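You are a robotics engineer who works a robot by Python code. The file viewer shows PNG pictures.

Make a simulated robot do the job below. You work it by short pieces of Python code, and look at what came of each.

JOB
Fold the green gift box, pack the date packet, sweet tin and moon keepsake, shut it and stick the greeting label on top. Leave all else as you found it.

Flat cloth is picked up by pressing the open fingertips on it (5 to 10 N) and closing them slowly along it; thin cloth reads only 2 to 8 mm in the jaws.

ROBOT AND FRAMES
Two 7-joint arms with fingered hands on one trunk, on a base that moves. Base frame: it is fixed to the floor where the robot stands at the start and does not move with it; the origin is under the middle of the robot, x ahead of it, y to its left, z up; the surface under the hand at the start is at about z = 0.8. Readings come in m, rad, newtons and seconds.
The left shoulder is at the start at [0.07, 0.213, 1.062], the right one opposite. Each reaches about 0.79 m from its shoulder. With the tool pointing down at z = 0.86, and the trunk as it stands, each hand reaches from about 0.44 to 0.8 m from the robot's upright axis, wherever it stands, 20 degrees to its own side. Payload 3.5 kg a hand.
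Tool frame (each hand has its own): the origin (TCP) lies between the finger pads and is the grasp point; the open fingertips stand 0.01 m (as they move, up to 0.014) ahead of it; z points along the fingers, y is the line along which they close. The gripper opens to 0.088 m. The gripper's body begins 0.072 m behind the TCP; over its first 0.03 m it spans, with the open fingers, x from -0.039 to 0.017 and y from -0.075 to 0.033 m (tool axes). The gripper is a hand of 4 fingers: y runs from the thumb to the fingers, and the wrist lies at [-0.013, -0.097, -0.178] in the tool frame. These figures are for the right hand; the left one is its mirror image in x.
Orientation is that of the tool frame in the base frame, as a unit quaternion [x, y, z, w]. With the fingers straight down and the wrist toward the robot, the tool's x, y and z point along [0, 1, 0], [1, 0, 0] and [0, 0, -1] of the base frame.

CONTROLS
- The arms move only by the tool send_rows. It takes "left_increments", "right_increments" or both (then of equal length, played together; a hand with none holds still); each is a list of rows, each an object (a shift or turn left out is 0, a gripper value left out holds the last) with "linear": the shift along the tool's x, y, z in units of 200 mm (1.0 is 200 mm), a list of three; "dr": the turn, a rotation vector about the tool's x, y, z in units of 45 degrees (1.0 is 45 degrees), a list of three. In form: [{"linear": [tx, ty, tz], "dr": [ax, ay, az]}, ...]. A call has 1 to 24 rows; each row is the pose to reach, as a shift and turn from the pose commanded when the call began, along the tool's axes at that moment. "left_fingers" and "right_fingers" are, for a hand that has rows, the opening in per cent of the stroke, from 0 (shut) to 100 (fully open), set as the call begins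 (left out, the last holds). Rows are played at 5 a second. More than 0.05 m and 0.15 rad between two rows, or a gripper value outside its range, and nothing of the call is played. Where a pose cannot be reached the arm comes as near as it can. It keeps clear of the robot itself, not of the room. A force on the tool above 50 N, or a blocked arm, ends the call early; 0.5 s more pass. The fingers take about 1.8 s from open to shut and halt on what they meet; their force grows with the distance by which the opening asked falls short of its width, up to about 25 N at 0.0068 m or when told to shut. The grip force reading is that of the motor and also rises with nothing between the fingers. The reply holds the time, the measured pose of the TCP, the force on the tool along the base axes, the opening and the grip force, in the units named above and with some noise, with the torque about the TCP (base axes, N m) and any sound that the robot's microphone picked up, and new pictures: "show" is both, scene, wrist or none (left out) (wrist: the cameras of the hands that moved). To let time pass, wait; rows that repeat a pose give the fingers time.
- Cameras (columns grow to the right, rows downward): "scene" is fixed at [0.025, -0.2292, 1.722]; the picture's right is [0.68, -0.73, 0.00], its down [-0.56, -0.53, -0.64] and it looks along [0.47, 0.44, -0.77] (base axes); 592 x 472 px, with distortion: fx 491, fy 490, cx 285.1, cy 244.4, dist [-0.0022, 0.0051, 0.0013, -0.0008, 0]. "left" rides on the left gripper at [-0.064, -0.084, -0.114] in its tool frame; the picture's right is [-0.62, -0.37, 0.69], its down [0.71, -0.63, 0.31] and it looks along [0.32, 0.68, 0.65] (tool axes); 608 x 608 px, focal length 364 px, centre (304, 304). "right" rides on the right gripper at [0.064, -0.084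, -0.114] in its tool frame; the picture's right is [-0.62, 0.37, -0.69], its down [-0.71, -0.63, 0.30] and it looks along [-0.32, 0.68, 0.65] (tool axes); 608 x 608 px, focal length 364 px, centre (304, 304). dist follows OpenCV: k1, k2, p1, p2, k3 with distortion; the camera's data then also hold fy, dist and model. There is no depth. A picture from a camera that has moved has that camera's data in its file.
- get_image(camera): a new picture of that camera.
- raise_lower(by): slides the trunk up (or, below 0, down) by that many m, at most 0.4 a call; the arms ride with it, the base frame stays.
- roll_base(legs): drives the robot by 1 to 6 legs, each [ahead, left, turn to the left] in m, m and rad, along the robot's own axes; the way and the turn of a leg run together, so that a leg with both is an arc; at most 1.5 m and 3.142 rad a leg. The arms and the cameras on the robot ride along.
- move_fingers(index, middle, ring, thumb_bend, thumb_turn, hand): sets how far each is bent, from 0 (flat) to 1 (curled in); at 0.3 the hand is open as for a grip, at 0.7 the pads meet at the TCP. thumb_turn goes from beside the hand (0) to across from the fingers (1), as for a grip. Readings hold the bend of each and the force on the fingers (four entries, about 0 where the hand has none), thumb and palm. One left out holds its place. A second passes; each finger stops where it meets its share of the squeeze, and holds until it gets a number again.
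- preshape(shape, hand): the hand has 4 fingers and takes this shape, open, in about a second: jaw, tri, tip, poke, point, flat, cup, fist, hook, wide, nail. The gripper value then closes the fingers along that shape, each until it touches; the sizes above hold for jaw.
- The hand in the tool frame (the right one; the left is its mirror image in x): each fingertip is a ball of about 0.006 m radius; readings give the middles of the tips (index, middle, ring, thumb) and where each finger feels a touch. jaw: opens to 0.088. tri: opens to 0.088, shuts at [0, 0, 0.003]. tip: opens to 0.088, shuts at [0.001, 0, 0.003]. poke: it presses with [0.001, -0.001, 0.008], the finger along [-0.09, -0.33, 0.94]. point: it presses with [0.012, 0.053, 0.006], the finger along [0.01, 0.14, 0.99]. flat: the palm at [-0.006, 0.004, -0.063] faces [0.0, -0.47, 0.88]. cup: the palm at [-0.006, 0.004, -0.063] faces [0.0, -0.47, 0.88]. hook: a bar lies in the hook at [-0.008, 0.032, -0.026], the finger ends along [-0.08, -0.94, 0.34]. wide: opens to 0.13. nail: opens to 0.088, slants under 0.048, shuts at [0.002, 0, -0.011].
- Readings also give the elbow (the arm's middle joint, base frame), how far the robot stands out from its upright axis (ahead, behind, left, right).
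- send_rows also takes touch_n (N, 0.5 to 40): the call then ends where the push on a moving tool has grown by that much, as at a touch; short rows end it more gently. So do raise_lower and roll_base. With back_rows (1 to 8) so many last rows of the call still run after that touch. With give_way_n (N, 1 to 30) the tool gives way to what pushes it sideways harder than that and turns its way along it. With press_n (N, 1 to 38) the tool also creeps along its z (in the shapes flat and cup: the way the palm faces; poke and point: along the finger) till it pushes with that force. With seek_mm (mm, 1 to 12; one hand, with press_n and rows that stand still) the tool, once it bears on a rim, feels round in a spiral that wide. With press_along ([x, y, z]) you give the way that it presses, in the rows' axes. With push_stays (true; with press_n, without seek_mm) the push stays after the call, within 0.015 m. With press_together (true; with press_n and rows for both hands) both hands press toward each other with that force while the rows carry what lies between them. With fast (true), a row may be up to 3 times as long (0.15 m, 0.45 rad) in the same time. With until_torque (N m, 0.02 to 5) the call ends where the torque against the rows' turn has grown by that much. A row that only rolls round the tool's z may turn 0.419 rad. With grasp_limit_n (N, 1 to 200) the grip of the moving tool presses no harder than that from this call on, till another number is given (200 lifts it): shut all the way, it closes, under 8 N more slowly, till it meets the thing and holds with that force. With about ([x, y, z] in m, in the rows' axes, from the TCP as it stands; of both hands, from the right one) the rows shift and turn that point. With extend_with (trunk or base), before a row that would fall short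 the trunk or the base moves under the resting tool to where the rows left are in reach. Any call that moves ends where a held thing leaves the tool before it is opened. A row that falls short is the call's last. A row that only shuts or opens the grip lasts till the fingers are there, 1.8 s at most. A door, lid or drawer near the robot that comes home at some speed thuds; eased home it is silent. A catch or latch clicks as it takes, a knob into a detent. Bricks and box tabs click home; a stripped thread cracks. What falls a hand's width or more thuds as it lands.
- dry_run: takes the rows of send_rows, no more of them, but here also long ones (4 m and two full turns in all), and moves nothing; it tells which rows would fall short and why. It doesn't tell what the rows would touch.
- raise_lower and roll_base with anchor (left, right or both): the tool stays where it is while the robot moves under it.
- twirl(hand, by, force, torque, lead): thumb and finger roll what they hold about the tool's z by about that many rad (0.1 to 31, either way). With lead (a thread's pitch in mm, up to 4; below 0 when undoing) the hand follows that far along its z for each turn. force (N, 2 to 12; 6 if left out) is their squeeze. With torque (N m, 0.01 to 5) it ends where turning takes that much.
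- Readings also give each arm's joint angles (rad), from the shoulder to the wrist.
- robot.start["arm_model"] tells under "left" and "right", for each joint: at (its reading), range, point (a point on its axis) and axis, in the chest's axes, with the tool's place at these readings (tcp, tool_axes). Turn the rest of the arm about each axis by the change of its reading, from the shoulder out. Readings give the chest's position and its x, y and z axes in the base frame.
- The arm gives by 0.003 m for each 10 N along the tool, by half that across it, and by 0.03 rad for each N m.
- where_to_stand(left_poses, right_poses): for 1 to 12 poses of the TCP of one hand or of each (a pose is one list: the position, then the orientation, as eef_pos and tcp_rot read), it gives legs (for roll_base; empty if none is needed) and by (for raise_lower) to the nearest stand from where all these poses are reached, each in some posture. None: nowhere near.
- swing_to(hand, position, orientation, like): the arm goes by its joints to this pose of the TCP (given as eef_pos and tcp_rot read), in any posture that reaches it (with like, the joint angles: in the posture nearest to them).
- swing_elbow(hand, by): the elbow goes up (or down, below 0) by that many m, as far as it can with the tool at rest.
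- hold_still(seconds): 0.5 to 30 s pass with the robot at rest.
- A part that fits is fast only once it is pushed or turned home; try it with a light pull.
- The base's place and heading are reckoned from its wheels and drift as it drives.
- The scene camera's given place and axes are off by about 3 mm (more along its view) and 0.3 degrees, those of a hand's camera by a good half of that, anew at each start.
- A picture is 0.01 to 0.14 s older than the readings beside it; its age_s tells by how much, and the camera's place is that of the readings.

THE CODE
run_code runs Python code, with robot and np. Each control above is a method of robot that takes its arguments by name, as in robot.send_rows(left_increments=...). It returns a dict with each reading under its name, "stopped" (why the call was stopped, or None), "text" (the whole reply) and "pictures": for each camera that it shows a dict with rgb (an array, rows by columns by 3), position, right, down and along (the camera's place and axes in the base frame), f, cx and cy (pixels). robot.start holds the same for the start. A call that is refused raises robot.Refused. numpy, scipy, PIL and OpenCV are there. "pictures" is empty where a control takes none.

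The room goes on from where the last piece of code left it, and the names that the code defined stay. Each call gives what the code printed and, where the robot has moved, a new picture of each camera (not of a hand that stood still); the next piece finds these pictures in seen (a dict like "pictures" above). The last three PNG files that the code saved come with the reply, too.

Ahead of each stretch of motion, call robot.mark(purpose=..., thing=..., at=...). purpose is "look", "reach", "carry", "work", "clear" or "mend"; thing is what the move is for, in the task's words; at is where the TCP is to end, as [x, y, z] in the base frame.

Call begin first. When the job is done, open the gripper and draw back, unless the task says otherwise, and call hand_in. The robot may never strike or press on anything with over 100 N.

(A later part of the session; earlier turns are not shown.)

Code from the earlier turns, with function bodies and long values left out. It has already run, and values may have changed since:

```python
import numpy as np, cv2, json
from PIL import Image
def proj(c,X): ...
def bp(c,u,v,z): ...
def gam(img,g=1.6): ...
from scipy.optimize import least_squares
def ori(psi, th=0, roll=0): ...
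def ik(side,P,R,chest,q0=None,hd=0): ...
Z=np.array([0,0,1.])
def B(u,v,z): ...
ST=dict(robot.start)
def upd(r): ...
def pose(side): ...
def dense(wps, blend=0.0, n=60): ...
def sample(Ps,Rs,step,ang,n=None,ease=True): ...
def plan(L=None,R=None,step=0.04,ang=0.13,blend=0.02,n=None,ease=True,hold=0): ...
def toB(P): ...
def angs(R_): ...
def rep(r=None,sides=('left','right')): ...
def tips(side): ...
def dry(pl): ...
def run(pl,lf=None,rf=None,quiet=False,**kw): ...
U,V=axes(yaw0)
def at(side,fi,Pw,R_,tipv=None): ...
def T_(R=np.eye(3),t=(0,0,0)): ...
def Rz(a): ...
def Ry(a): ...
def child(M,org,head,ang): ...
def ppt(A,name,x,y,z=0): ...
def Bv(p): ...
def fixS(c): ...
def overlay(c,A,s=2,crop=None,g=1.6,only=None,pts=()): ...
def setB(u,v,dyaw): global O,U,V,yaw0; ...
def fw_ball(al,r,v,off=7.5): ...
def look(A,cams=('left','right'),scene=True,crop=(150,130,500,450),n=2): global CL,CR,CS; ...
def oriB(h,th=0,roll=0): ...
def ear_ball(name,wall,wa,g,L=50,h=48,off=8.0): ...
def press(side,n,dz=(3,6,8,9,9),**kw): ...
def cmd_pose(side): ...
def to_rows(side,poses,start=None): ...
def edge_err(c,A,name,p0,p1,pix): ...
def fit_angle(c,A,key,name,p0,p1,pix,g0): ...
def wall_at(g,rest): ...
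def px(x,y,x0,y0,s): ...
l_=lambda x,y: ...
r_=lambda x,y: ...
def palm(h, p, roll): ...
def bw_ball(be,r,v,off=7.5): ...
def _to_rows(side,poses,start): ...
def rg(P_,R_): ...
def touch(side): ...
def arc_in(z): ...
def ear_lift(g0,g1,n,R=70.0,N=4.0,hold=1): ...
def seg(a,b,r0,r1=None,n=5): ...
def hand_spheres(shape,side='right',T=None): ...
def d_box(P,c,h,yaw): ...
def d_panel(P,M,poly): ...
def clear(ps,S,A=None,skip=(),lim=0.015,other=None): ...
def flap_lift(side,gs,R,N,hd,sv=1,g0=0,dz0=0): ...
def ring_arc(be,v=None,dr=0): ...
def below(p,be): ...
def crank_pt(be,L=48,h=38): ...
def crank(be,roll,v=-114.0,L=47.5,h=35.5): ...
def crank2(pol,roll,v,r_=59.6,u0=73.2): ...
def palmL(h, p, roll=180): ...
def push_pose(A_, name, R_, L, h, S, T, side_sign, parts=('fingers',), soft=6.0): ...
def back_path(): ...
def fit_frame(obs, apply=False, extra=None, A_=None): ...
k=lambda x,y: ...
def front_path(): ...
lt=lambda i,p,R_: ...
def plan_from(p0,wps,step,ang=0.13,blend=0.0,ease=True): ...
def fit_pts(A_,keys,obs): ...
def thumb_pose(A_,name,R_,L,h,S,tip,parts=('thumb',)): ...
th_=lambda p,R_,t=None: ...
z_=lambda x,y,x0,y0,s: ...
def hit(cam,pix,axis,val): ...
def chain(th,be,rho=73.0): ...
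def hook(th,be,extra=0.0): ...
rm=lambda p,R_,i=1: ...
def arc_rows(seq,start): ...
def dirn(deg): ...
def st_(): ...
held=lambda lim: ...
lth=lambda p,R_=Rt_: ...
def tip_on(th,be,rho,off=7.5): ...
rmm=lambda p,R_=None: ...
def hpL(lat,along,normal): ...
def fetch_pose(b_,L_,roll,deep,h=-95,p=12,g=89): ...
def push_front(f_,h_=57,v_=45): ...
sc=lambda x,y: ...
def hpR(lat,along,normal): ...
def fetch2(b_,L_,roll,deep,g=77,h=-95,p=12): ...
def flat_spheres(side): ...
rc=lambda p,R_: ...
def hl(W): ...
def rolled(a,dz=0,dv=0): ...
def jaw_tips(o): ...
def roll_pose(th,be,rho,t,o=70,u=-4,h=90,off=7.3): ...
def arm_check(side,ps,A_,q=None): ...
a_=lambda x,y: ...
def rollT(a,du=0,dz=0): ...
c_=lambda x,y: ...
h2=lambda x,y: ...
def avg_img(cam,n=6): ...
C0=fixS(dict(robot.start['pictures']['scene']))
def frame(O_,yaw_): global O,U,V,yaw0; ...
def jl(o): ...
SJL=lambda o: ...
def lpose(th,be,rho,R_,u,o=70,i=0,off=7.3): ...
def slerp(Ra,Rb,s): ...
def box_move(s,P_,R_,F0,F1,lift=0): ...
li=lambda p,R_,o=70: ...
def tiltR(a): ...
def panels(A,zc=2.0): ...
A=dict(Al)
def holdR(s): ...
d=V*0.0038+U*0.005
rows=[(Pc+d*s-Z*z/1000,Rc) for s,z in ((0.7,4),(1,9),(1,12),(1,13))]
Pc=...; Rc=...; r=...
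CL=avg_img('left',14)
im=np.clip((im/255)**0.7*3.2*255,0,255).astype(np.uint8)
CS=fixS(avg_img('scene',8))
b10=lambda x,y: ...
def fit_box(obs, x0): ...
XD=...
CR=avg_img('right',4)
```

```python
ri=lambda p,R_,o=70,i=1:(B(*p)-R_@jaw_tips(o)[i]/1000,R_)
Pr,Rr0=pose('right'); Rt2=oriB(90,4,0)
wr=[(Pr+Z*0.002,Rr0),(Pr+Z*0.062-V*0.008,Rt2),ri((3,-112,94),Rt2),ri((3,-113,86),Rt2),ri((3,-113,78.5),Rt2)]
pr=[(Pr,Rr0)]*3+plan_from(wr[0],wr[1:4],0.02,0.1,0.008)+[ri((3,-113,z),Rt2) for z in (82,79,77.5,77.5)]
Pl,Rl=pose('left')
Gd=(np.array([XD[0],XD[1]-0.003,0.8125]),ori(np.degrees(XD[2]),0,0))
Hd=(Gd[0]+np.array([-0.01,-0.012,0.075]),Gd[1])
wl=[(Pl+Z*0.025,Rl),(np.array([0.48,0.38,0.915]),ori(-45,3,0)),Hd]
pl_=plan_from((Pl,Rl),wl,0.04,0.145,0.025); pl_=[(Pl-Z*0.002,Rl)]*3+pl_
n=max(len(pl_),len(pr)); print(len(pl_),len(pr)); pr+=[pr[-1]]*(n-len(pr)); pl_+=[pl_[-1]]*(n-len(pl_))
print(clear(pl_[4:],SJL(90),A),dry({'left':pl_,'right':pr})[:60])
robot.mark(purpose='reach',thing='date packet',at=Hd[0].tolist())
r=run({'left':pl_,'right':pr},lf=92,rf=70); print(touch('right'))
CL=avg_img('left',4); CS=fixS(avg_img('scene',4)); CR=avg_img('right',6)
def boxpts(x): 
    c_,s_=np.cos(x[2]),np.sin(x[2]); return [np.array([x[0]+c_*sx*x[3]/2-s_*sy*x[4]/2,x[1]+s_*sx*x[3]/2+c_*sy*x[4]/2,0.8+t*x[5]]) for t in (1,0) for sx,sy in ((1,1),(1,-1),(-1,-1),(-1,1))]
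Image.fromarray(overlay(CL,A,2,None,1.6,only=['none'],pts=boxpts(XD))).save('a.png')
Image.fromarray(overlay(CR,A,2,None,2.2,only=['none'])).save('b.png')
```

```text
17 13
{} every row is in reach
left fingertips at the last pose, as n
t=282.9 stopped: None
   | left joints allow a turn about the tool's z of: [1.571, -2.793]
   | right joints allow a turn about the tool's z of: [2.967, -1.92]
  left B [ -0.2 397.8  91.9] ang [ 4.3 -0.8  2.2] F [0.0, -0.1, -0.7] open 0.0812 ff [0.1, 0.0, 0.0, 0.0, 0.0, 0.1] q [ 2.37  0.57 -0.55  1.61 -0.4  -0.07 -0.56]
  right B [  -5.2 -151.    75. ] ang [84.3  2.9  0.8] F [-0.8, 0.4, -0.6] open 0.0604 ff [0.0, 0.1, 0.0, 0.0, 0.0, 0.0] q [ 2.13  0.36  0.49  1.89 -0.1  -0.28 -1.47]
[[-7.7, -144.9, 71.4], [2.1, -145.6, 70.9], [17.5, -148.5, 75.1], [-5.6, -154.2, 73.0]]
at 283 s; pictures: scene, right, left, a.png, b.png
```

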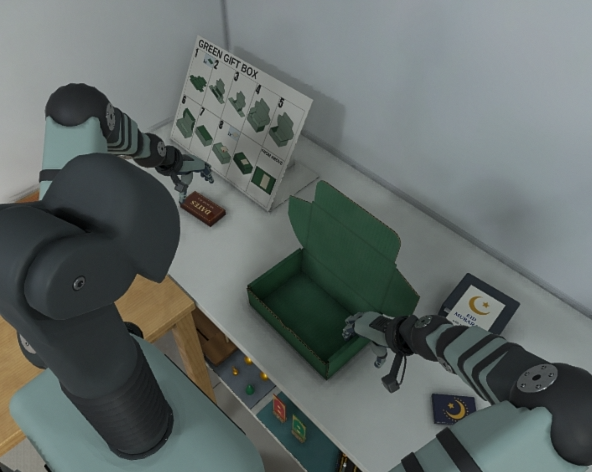

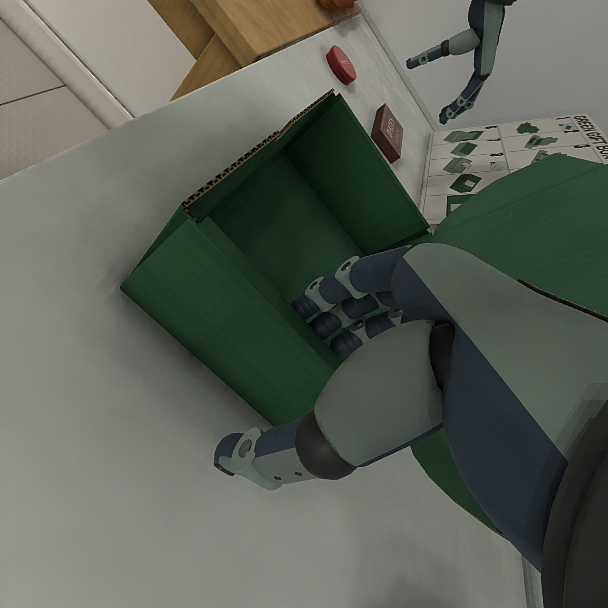

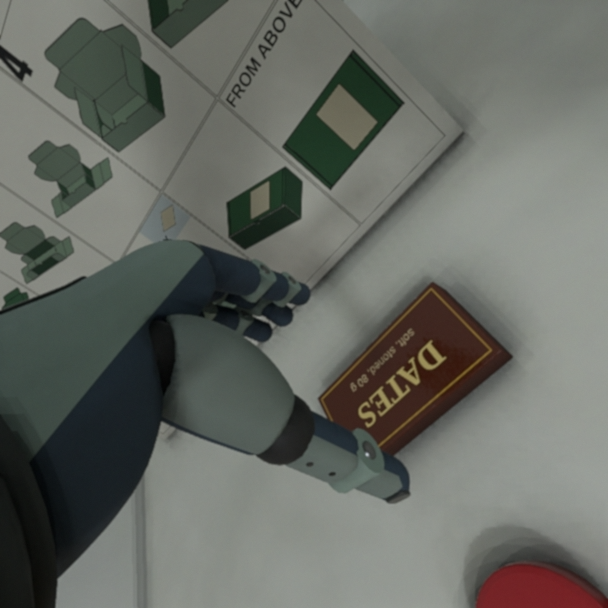

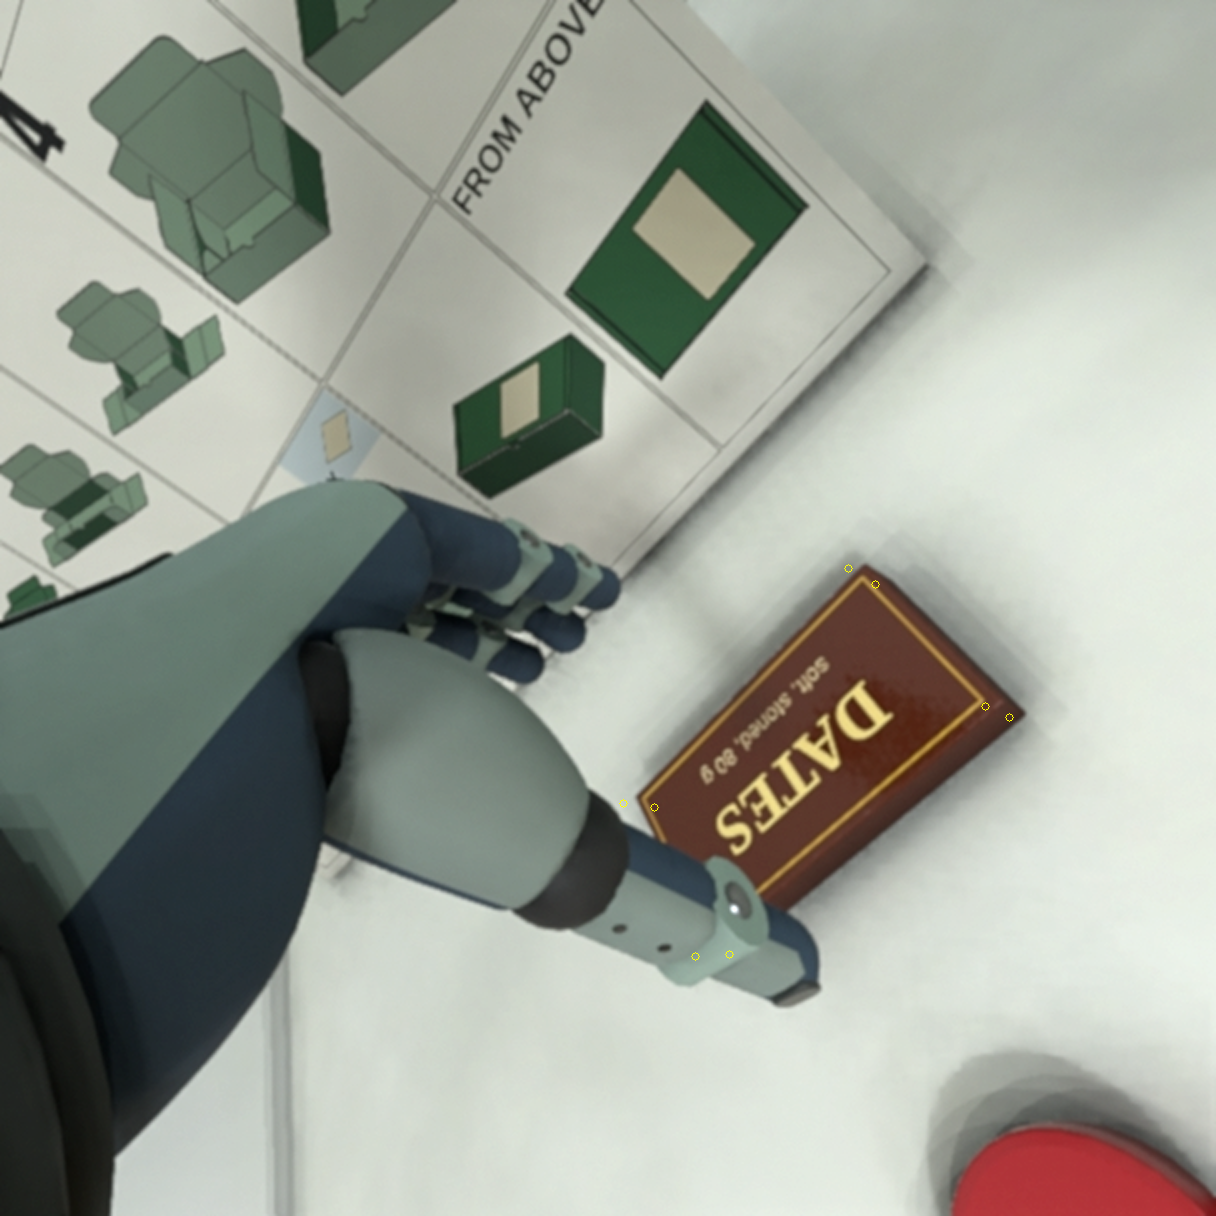

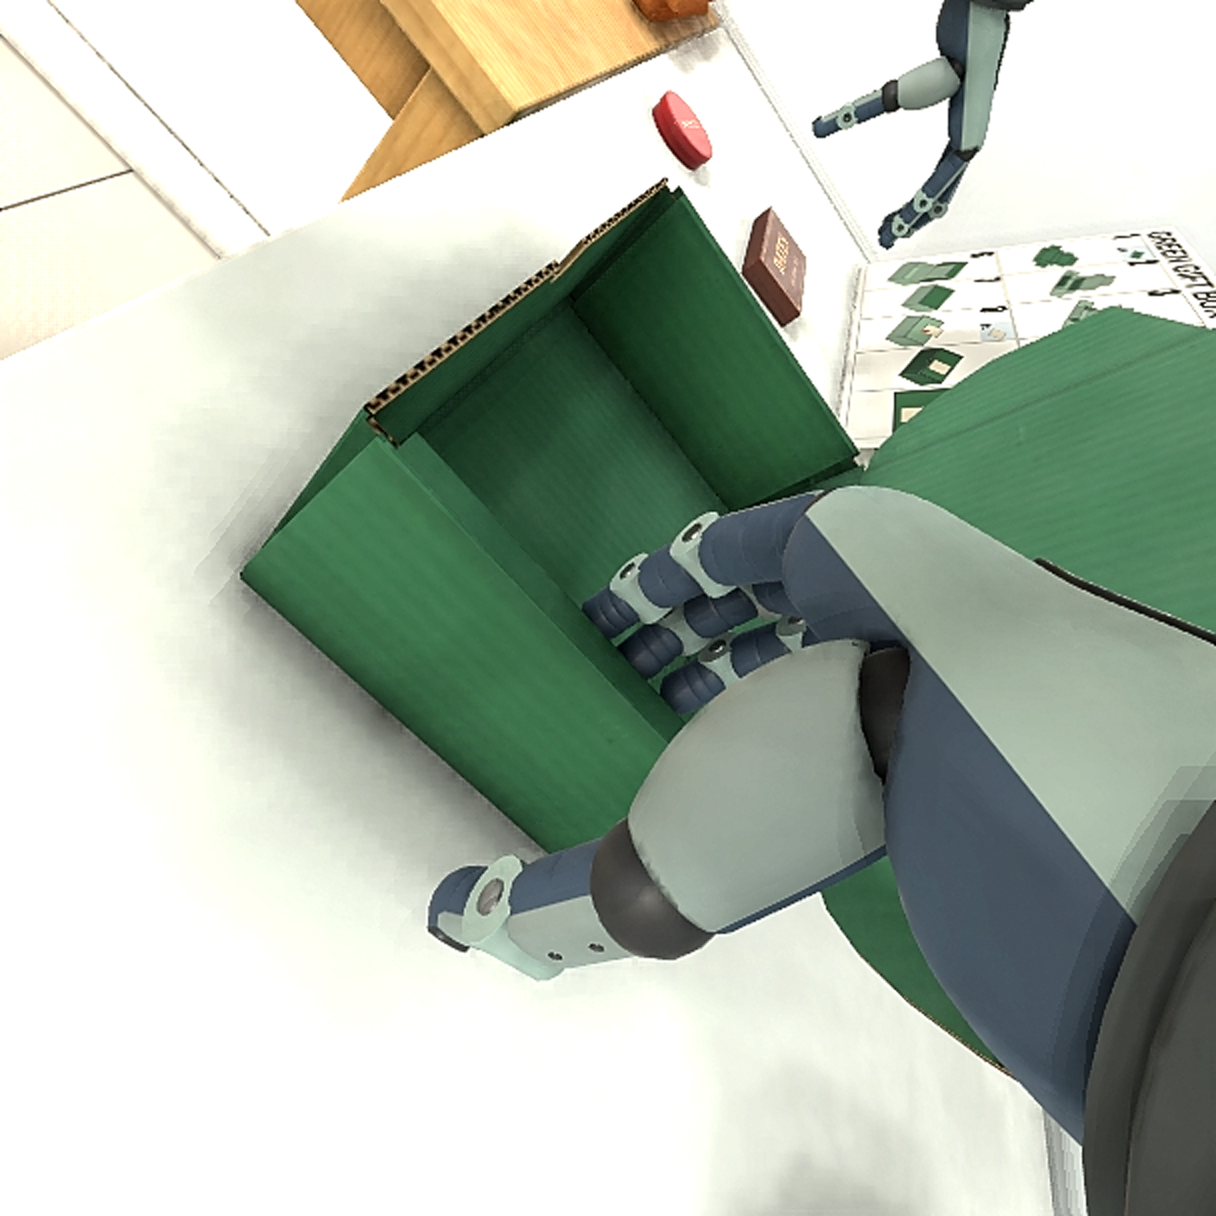

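```python
obs=[(CR,h2(243,577),(-75,-119,1.5)),(CR,h2(575,302),(-68,111.2,3)),(CR,h2(415,433),(-71,-111.2,76)),(CR,h2(853,460),(71,111.2,76)),(CR,h2(678,193),(-71,111.2,76))]
fit_frame(obs,apply=True)
XD=fit_box([(CL,h2(866,563),(1,-1,1)),(CL,h2(1001,703),(-1,-1,1)),(CL,h2(1026,714),(-1,-1,0)),(CL,h2(637,797),(1,1,1)),(C0,b10(346,278),(-1,1,1))],XD)
print([np.round(toB(t),1).tolist() for t in tips('right')])
Image.fromarray(overlay(CR,A,2,None,2.2,only=['tr','tl','sr','il','f'])).save('b.png')
Image.fromarray(cv2.resize(gam(CS['rgb'],1.8)[380:440,420:490],None,fx=12,fy=12,interpolation=cv2.INTER_CUBIC)).save('c.png')
```

```text
du,dv,dyaw [-2.86 -8.74  1.03] res mm [[-0.9, -0.6], [-2.5, 0.9], [0.6, 0.3], [0.4, -4.7], [0.9, 0.7]]
O [0.4618 0.1012 0.8   ] yaw -4.3870718932904955
[0.5147 0.5147] yaw 3.0 size [ 54.4 110.3  16.9] res 1.8
[[-9.1, -104.4, 75.0], [4.6, -106.1, 73.2], [19.1, -105.7, 76.5], [-5.9, -179.0, 70.5]]
at 283 s; pictures: b.png, c.png
```

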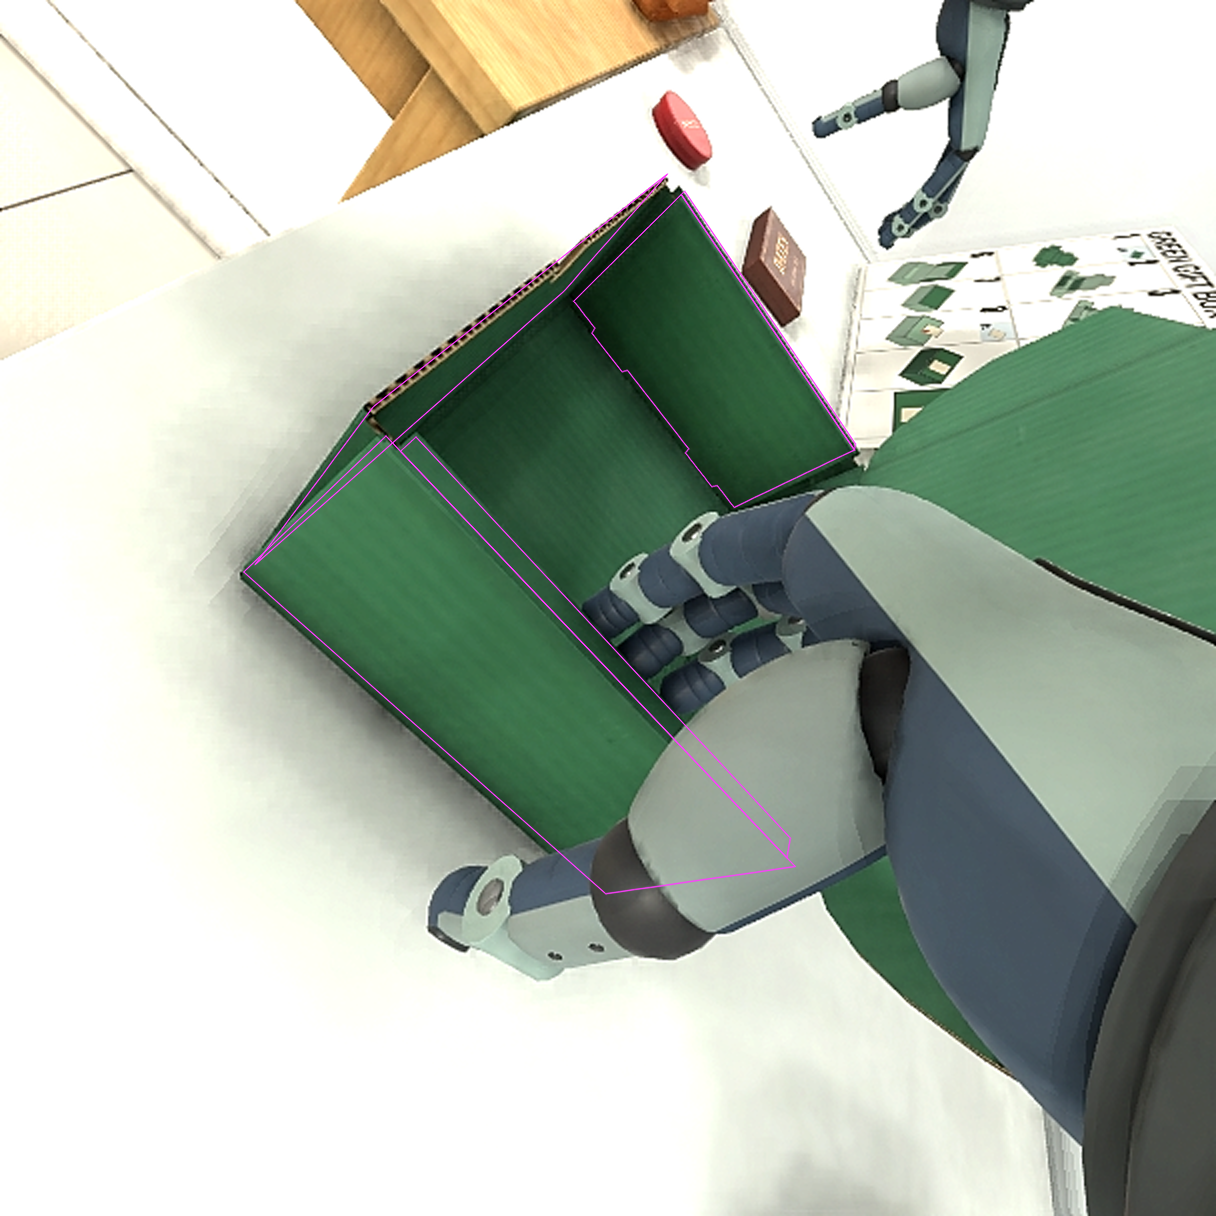

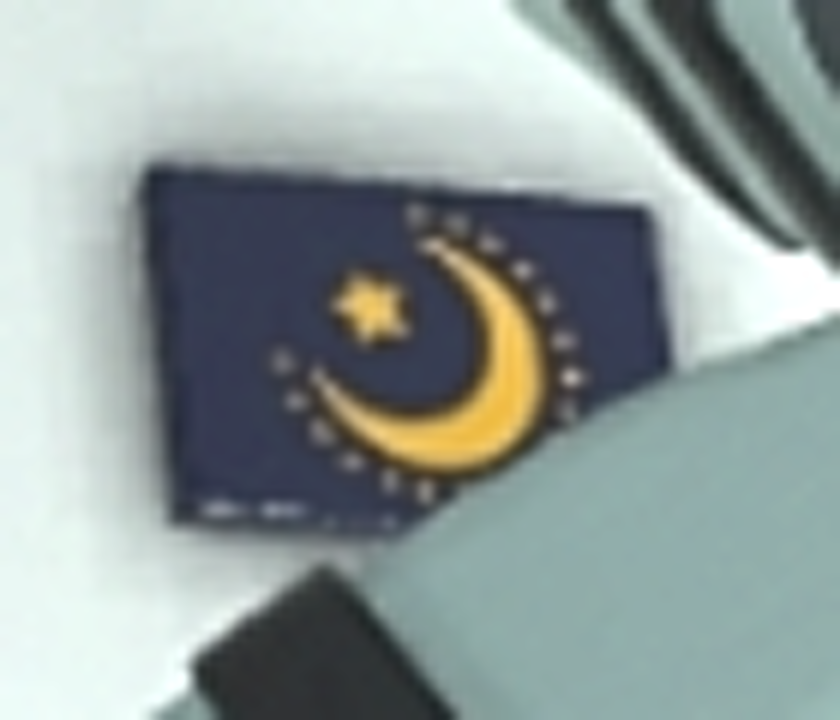

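```python
pr=[ri(p,Rt2) for p in ((4,-104,81),(4,-105,89),(4,-111,91),(4,-114.5,88),(4,-114.5,83),(4,-114.5,79),(4,-114.5,77),(4,-114.5,77))]
Gd=(np.array([XD[0],XD[1]-0.003,0.8125]),ori(np.degrees(XD[2]),0,0))
pl_=plan_from(pose('left'),[(Gd[0]+Z*0.04,Gd[1]),Gd],0.016,0.1,0.01); pl_+=[pl_[-1]]*(len(pr)-len(pl_)); print(len(pl_))
robot.mark(purpose='reach',thing='date packet',at=Gd[0].tolist())
r=run({'left':pl_,'right':pr}); print(touch('right'),np.round(tips('left'),4))
if not r['stopped']:
    r=run({'left':[Gd]},lf=0,grasp_limit_n=12); print(ST['left_fingertips'],ST['left_touch'],ST['left_gripper_force'])
```

```text
8
t=285.4 stopped: None
   | left joints allow a turn about the tool's z of: [1.047, -2.269]
   | right joints allow a turn about the tool's z of: [3.491, -1.92]
  left B [ 22.1 413.6  12.6] ang [3.3 0.1 0.1] F [0.6, 0.4, 0.7] open 0.0812 ff [0.0, 0.1, 0.1, 0.1, 0.1, 0.0] q [ 2.08  0.69 -0.39  1.4  -0.45 -0.02 -0.57]
  right B [  -7.4 -149.1   82.8] ang [84.8  5.  -0.6] F [-1.0, -2.1, 11.2] open 0.0603 ff [0.0, 11.5, 0.0, 0.1, 0.0, 0.0] q [ 2.15  0.4   0.47  1.92 -0.13 -0.28 -1.51]
[None, [-0.3, -112.9, 77.1], None, None] [[0.5629 0.5104 0.8096]
 [0.5609 0.5234 0.8097]
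 [0.5608 0.5373 0.8127]
 [0.4683 0.5092 0.8104]]
t=286.1 stopped: None
   | left joints allow a turn about the tool's z of: [1.047, -2.269]
  left B [ 21.4 412.9  13. ] ang [2.8 0.  0. ] F [-0.3, -0.2, -0.1] open 0.0653 ff [0.0, 0.1, 0.0, 0.0, 0.0, 0.1] q [ 2.08  0.69 -0.39  1.4  -0.46 -0.03 -0.58]
[[-0.0052, 0.0386, 0.0039], [0.0092, 0.039, 0.0027], [0.0231, 0.041, 0.0006], [0.0006, -0.0391, 0.0032]] [[-0.005, 0.0358, 0.009], [0.0053, 0.037, 0.0089], None, None] 0.1
at 286 s; pictures: scene, right, left
```

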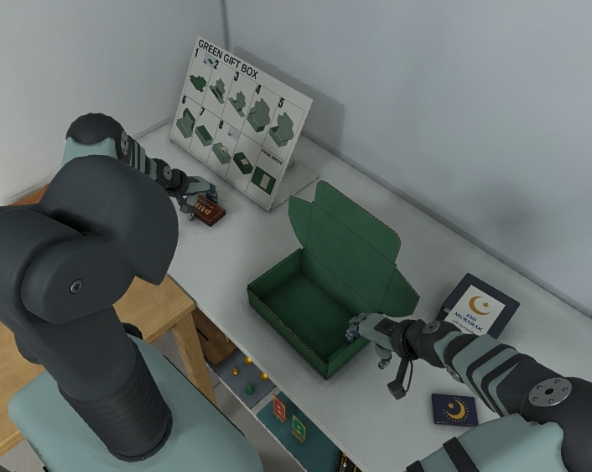

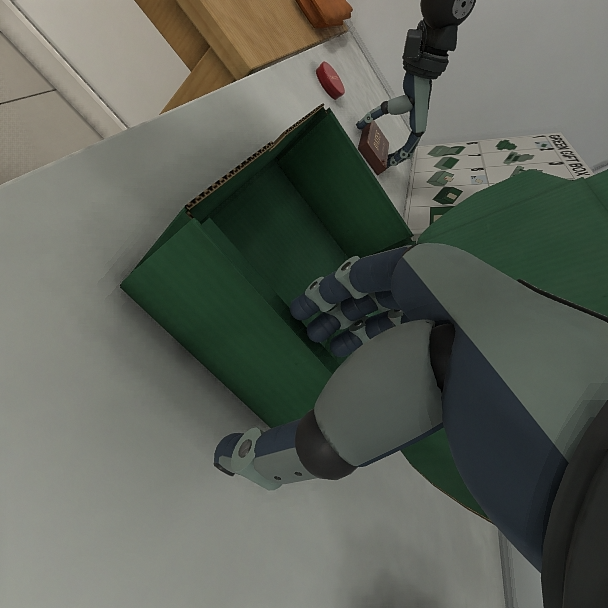

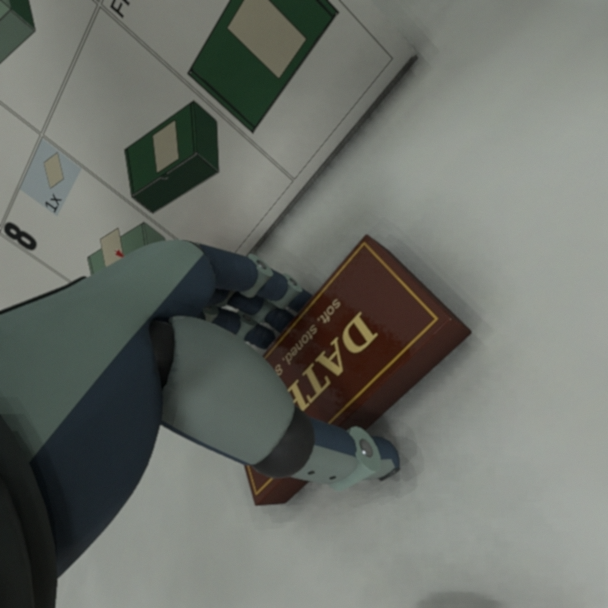

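```python
Pc,Rc=cmd_pose('right')
robot.mark(purpose='work',thing='green gift box right side wall',at=(Pc-Z*0.002).tolist())
r=run({'right':[(Pc-Z*d/1000,Rc) for d in (2.5,5,6,6)]}); rep(None,('left',)); print(touch('right'),ST['left_fingertips'],ST['left_touch'],ST['left_gripper_force'])
CS=fixS(avg_img('scene',8)); Image.fromarray(cv2.resize(gam(CS['rgb'],1.8)[380:440,420:490],None,fx=12,fy=12,interpolation=cv2.INTER_CUBIC)).save('c.png')
```

```text
t=287.2 stopped: None
   | right joints allow a turn about the tool's z of: [3.491, -1.92]
  right B [  -4.9 -150.7   80.9] ang [84.8  5.7 -0.9] F [-1.3, -4.7, 18.4] open 0.0602 ff [0.4, 18.8, 0.0, 0.0, 0.0, 0.1] q [ 2.14  0.41  0.47  1.91 -0.14 -0.28 -1.52]
  left B [ 21.1 412.5  13.1] ang [2.8 0.  0. ] F [-0.2, -1.2, 0.6] open 0.0513 ff [6.7, 2.9, 1.8, 0.1, 11.1, 0.1] q [ 2.08  0.69 -0.39  1.4  -0.46 -0.03 -0.58]
[None, [1.3, -113.8, 75.7], None, None] [[-0.0046, 0.0325, 0.0024], [0.0096, 0.0321, 0.0027], [0.0231, 0.0318, 0.0004], [-0.0017, -0.0321, 0.0033]] [[-0.0049, 0.0282, 0.0031], [0.0094, 0.0282, 0.0034], [0.0229, 0.0267, -0.0012], [-0.0005, -0.0267, 0.0028]] 11.6
at 287 s; pictures: scene, left, c.png
```

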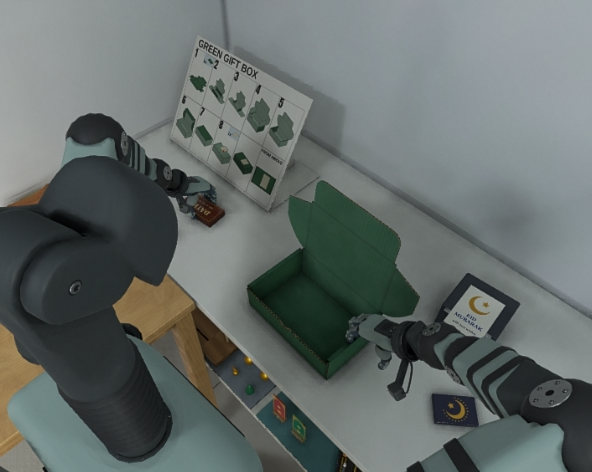

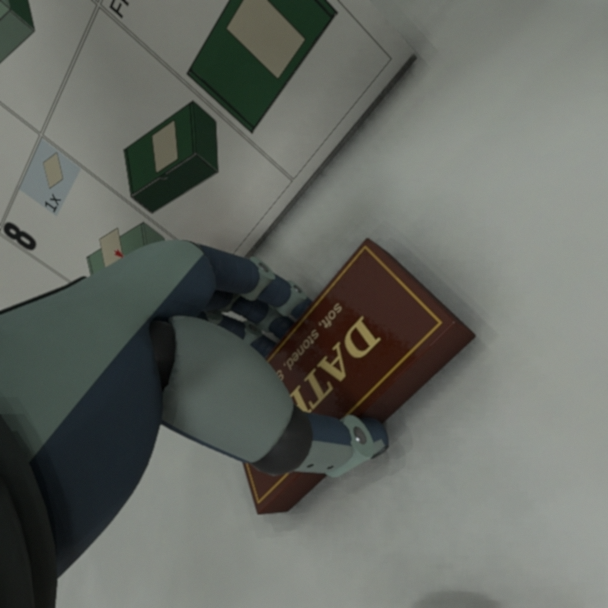

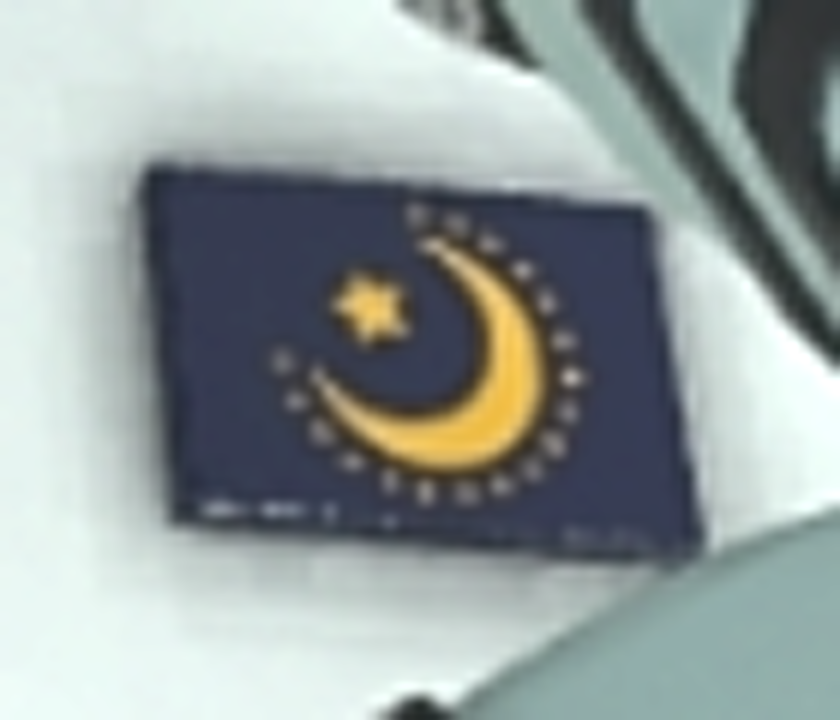

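```python
m12=lambda x,y:z_(x,y,420,380,12)
XM=fit_box([(CS,m12(152,161),(-1,1,1)),(CS,m12(653,204),(1,1,1)),(CS,m12(709,548),(1,-1,1)),(CS,m12(168,525),(-1,-1,0)),(CS,m12(138,183),(-1,1,0))],[0.49,-0.235,-0.85,0.08,0.055,0.012])
# dates in the hand
Pl,Rl=pose('left'); cD=Rl.T@(np.array([XD[0]-0.001,XD[1],0.8085])-Pl); print('dates centre in tool',np.round(cD*1000,1))
Rp=oriB(-90,0,0)
Pd=(B(4,0,3+8.5+1.0)-Rp@cD,Rp); print(np.round(toB(Pd[0]),1))
wl=[(Pl+Z*0.06,Rl),(np.array([0.47,0.37,0.935]),ori(-35,0,0)),(Pd[0]+Z*0.115+V*0.07,oriB(-80,0,0)),(Pd[0]+Z*0.10,Rp),(Pd[0]+Z*0.02,Rp)]
pl_=plan_from((Pl,Rl),wl,0.04,0.14,0.03); print(len(pl_))
SD={'dates':(np.array([cD+np.array([x,y,z]) for x in np.linspace(-.055,.055,7) for y in (-.028,0,.028) for z in (-.008,.008)]),np.full(42,0.0005))}
A.update(f=85,b=84,lid=1,sl=90,tl=90,il=90,efl=90,ebl=90)
print(clear(pl_[2:]+[Pd],SJL(60),A),clear(pl_[2:],SD,A,lim=0.02)); arm_check('left',[Pd],A)
```

```text
[ 0.4951 -0.2312] yaw -52.4 size [79.4 55.1 10.1] res 0.4
dates centre in tool [ 3.8 -0.5  4.6]
[ 0.2 -0.5 17.1]
17
{'fingers/base': (6, 15), 'thumb/base': (7, 15)} {'dates/b': (16, 14)}
[ 0. -1. 17.] q [ 2.    0.   -0.12  1.61 -0.81 -0.37 -1.38] err 0.0000 0.000 elbow [-123.  106.  437.] wrist [ 13.  96. 195.] lid 74
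at 287 s; pictures: none, as the robot has not moved
```

```python
Rm_=ori(np.degrees(XM[2]),0,0); Gm=(np.array([XM[0],XM[1],0.8105])+Rm_[:,0]*0.003,Rm_); Hm=(Gm[0]+Z*0.06,Rm_)
Pr,Rr0=pose('right')
wr=[(Pr+Z*0.03,Rr0),(np.array([0.46,-0.14,0.915]),ori(35,0,0)),(Hm[0]+Z*0.02+np.array([-0.005,0.02,0]),ori(-35,0,0)),Hm]
pr=plan_from((Pr,Rr0),wr,0.04,0.145,0.025); print(len(pr),clear(pr[1:],hand_spheres('jaw','right',jaw_tips(100)),A,lim=0.02))
n=max(len(pr),len(pl_))
wl[-1]=(Pd[0]+Z*0.010,Rp)
pl=plan(L=wl,R=wr,step=0.04,ang=0.145,blend=0.025); print(len(pl['left']),dry(pl)[:60])
print(clear(pl['left'][2:],SD,A,lim=0.012),clear(pl['left'][2:],SJL(60),A,lim=0.012,other=(hand_spheres('jaw','right',jaw_tips(100)),pl['right'][2:])))
```

```text
18 {}
18 every row is in reach
left fingertips at the last pose, as n
{'dates/base': (12, 15)} {}
at 287 s; pictures: scene
```

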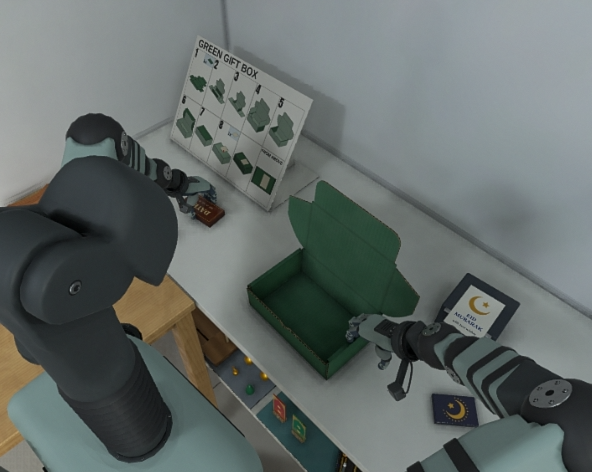

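```python
robot.mark(purpose='carry',thing='date packet',at=Pd[0].tolist())
pl=plan(L=wl,R=wr,step=0.033,ang=0.13,blend=0.025)
r=run(pl,rf=100)
if not r['stopped']:
    r=run({'left':[(Pd[0]+Z*d/1000,Rp) for d in (5,1,-2,-4)]},touch_n=3)
look(A,('left',)); CR=avg_img('right',4); Image.fromarray(overlay(CR,A,2,None,1.8,only=['none'],pts=boxpts(XM))).save('c.png')
```

```text
t=292.4 stopped: None
   | left joints allow a turn about the tool's z of: [2.094, -1.745]
   | right joints allow a turn about the tool's z of: [2.793, -4.712]
  left B [ 0.3 -0.6 26.5] ang [-94.5   0.   -0.3] F [0.2, -0.2, -0.9] open 0.0508 ff [6.7, 2.9, 1.7, 0.0, 11.2, 0.1] q [ 2.05 -0.   -0.12  1.65 -0.82 -0.37 -1.39]
  right B [  57.5 -330.1   70.6] ang [-52.3   0.8  -1.6] F [0.5, 0.1, 0.5] open 0.0817 ff [0.0, 0.0, 0.1, 0.0, 0.0, 0.0] q [2.2  0.07 0.46 1.93 0.99 0.06 0.93]
t=293.9 stopped: stopped in row 4 (left hand): the force on the tool changed by as much as was asked; the commanded pose now lies on the row's line, as far along as the tool got
   | left joints allow a turn about the tool's z of: [2.094, -1.745]
   | stopped in row 4 (left hand): the force on the tool changed by as much as was asked; the commanded pose now lies on the row's line, as far along as the tool got
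  left B [-0.5  1.1 15.4] ang [-94.4   0.1   0.3] F [0.0, -0.6, 0.6] open 0.051 ff [6.7, 3.2, 1.7, 0.0, 11.6, 0.0] q [ 2.02 -0.   -0.12  1.64 -0.81 -0.34 -1.4 ]
at 295 s; pictures: scene, right, left, a.png, b.png, c.png
```

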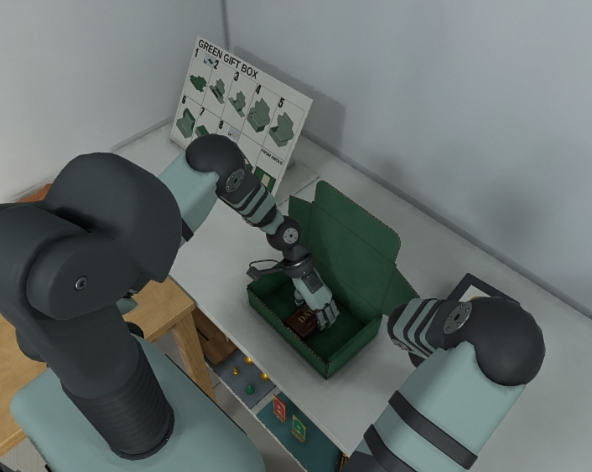

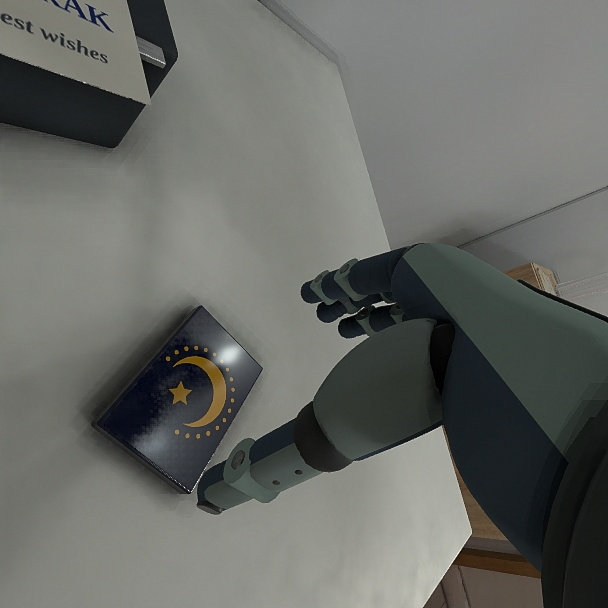

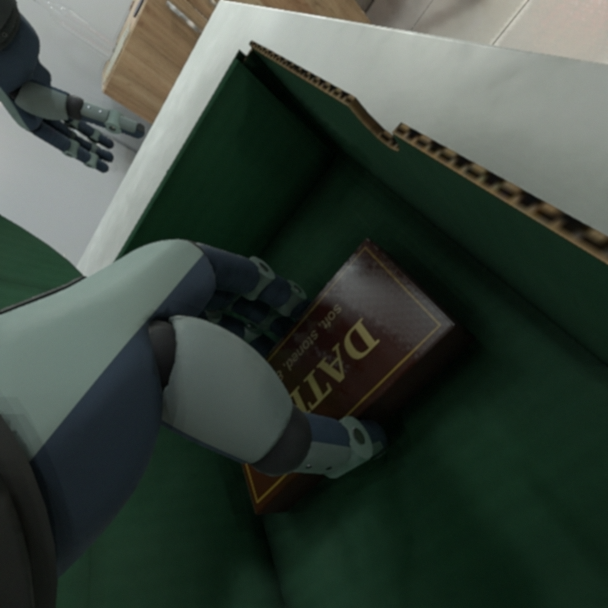

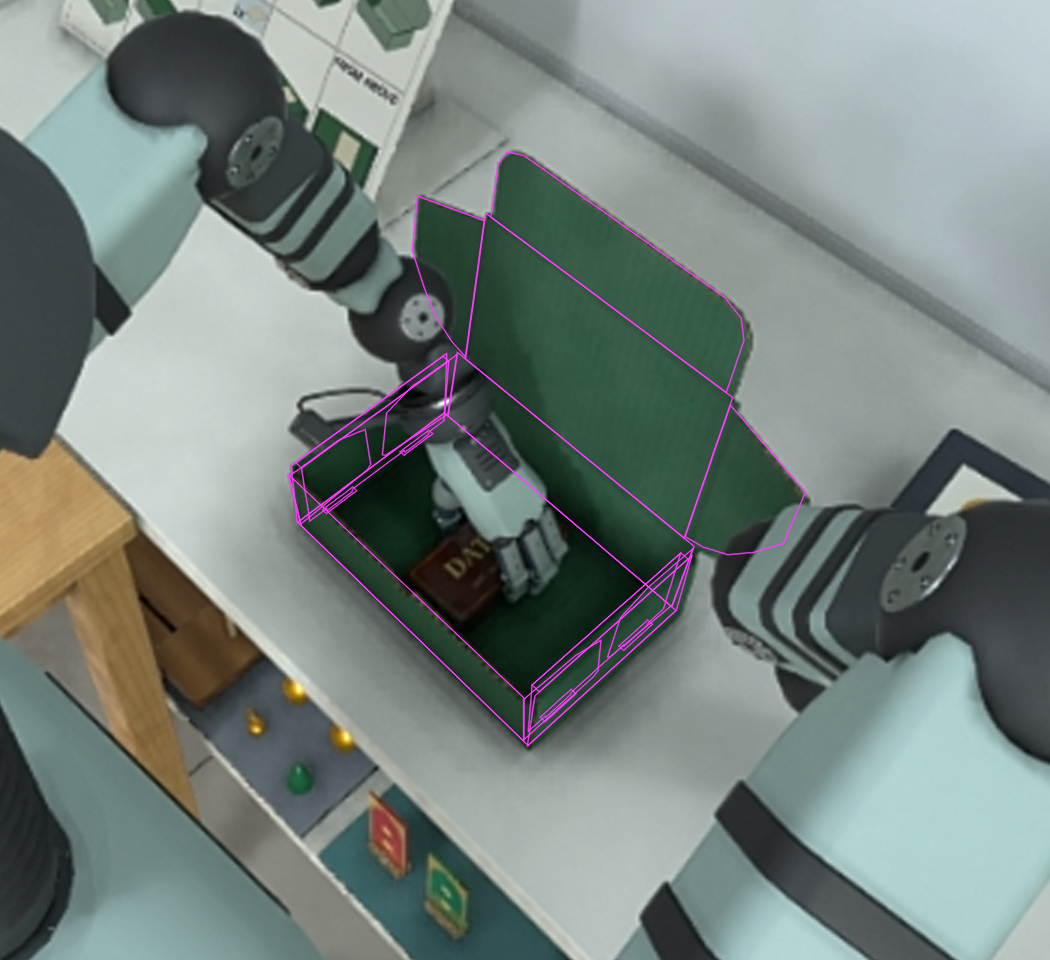

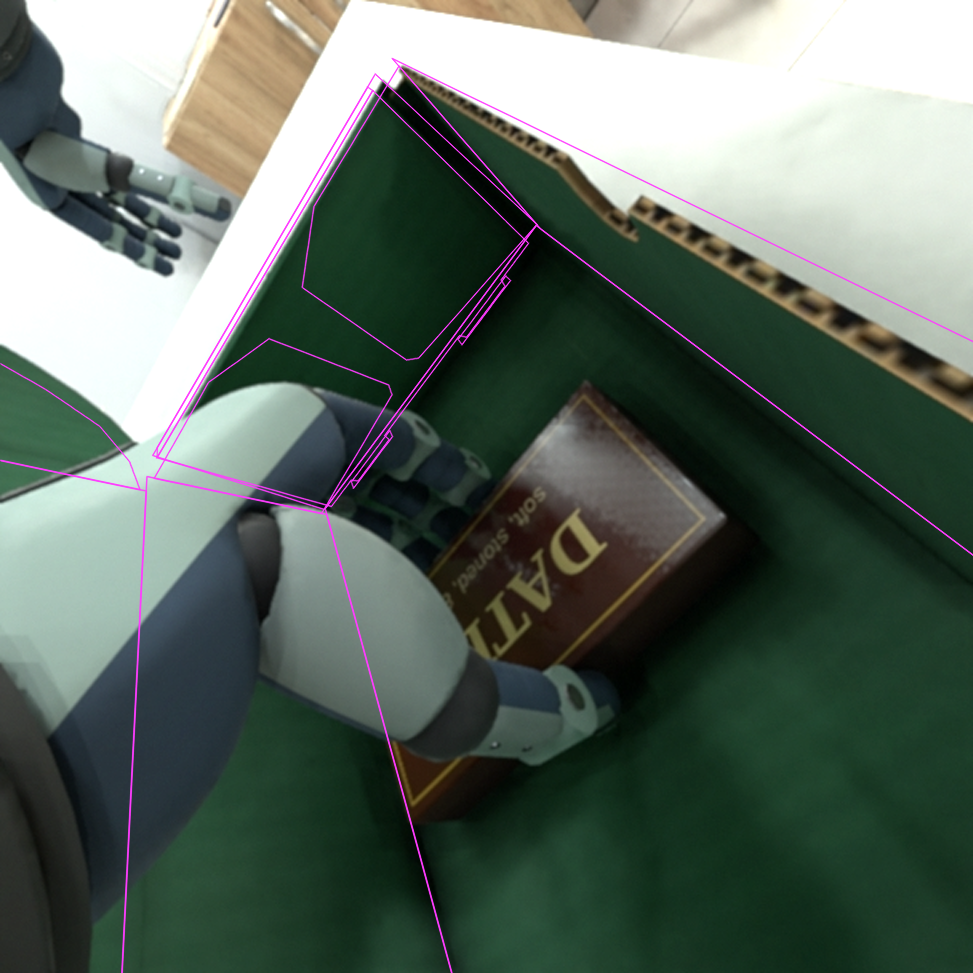

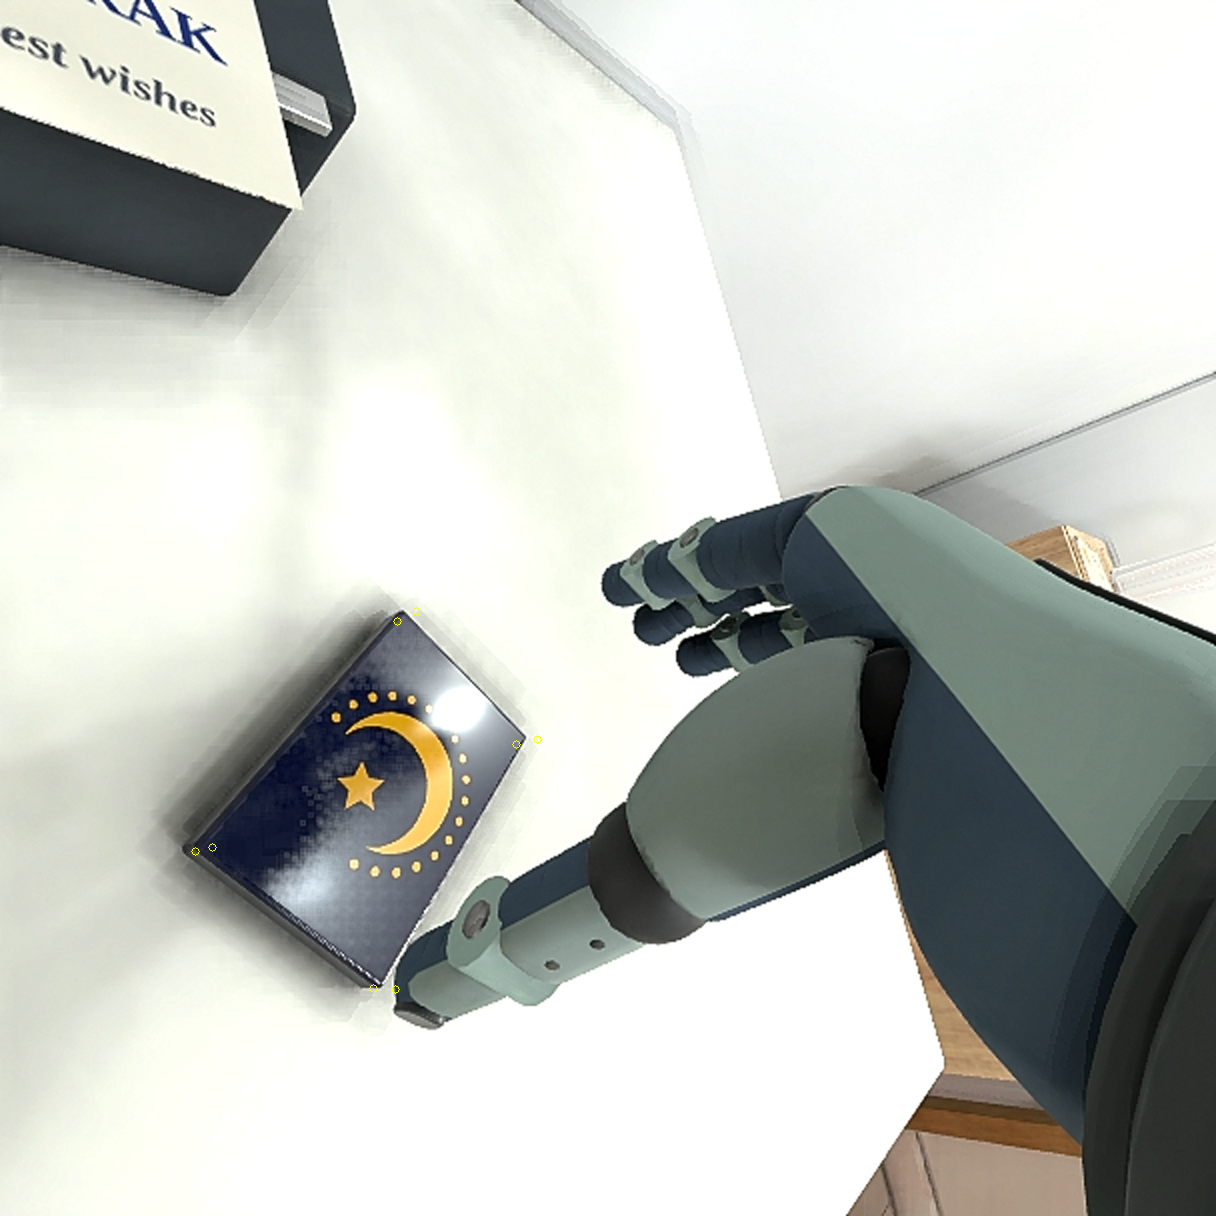

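```python
XM=fit_box([(CR,h2(403,611),(1,1,1)),(CR,h2(527,738),(1,-1,1)),(CR,h2(200,849),(-1,1,1)),(CR,h2(183,849),(-1,1,0)),(CR,h2(383,984),(-1,-1,1))],XM)
print(ST['right_fingertips'])
A.update(f=88,b=86)
TIN=np.array([0.3915,0.4825]); Rtin=ori(12,0,0); Gt=(np.r_[TIN,0.813]-Rtin[:,0]*0.003,Rtin); Ht=(Gt[0]+np.array([0.004,-0.012,0.07]),Rtin)
Pl,Rl=cmd_pose('left')
wl=[(Pl+Z*0.09,Rl),(B(-10,120,130),oriB(-55,0,0)),(np.array([0.40,0.40,0.915]),ori(-5,0,0)),Ht]
pl_=[(Pl,Rl)]*3+plan_from((Pl,Rl),wl,0.04,0.145,0.03); print(len(pl_),clear(pl_[3:],SJL(78),A))
robot.mark(purpose='reach',thing='sweet tin',at=Ht[0].tolist())
r=run({'left':pl_},lf=80); print(ST['right_fingertips'],ST['left_fingertips'])
CL=avg_img('left',4); a=np.linspace(0,6.28,16)
Image.fromarray(overlay(CL,A,2,None,1.6,only=['none'],pts=[np.r_[TIN+0.0285*np.array([np.cos(t),np.sin(t)]),0.818] for t in a])).save('a.png')
```

```text
[ 0.4962 -0.228 ] yaw -51.9 size [77.6 54.2 10.1] res 0.6
[[0.0049, 0.0495, 0.0018], [-0.0087, 0.0499, 0.0035], [-0.0237, 0.0505, 0.0006], [-0.0002, -0.0496, 0.0015]]
19 {}
t=300.8 stopped: None
   | left joints allow a turn about the tool's z of: [3.491, -4.538]
  left B [-92.6 360.3  84.5] ang [12.3 -0.1  0.3] F [0.4, -1.0, 0.8] open 0.0708 ff [0.0, 0.0, 0.0, 0.0, 0.0, 0.0] q [ 2.54  0.51 -0.79  2.1  -0.51  0.24 -0.65]
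[[0.0049, 0.0495, 0.0018], [-0.0087, 0.0499, 0.0035], [-0.0237, 0.0505, 0.0006], [-0.0002, -0.0496, 0.0015]] [[-0.0042, 0.0407, 0.0034], [0.0087, 0.0407, 0.0044], [0.0226, 0.0411, -0.0002], [0.0002, -0.0423, 0.0034]]
at 301 s; pictures: scene, left, a.png
```

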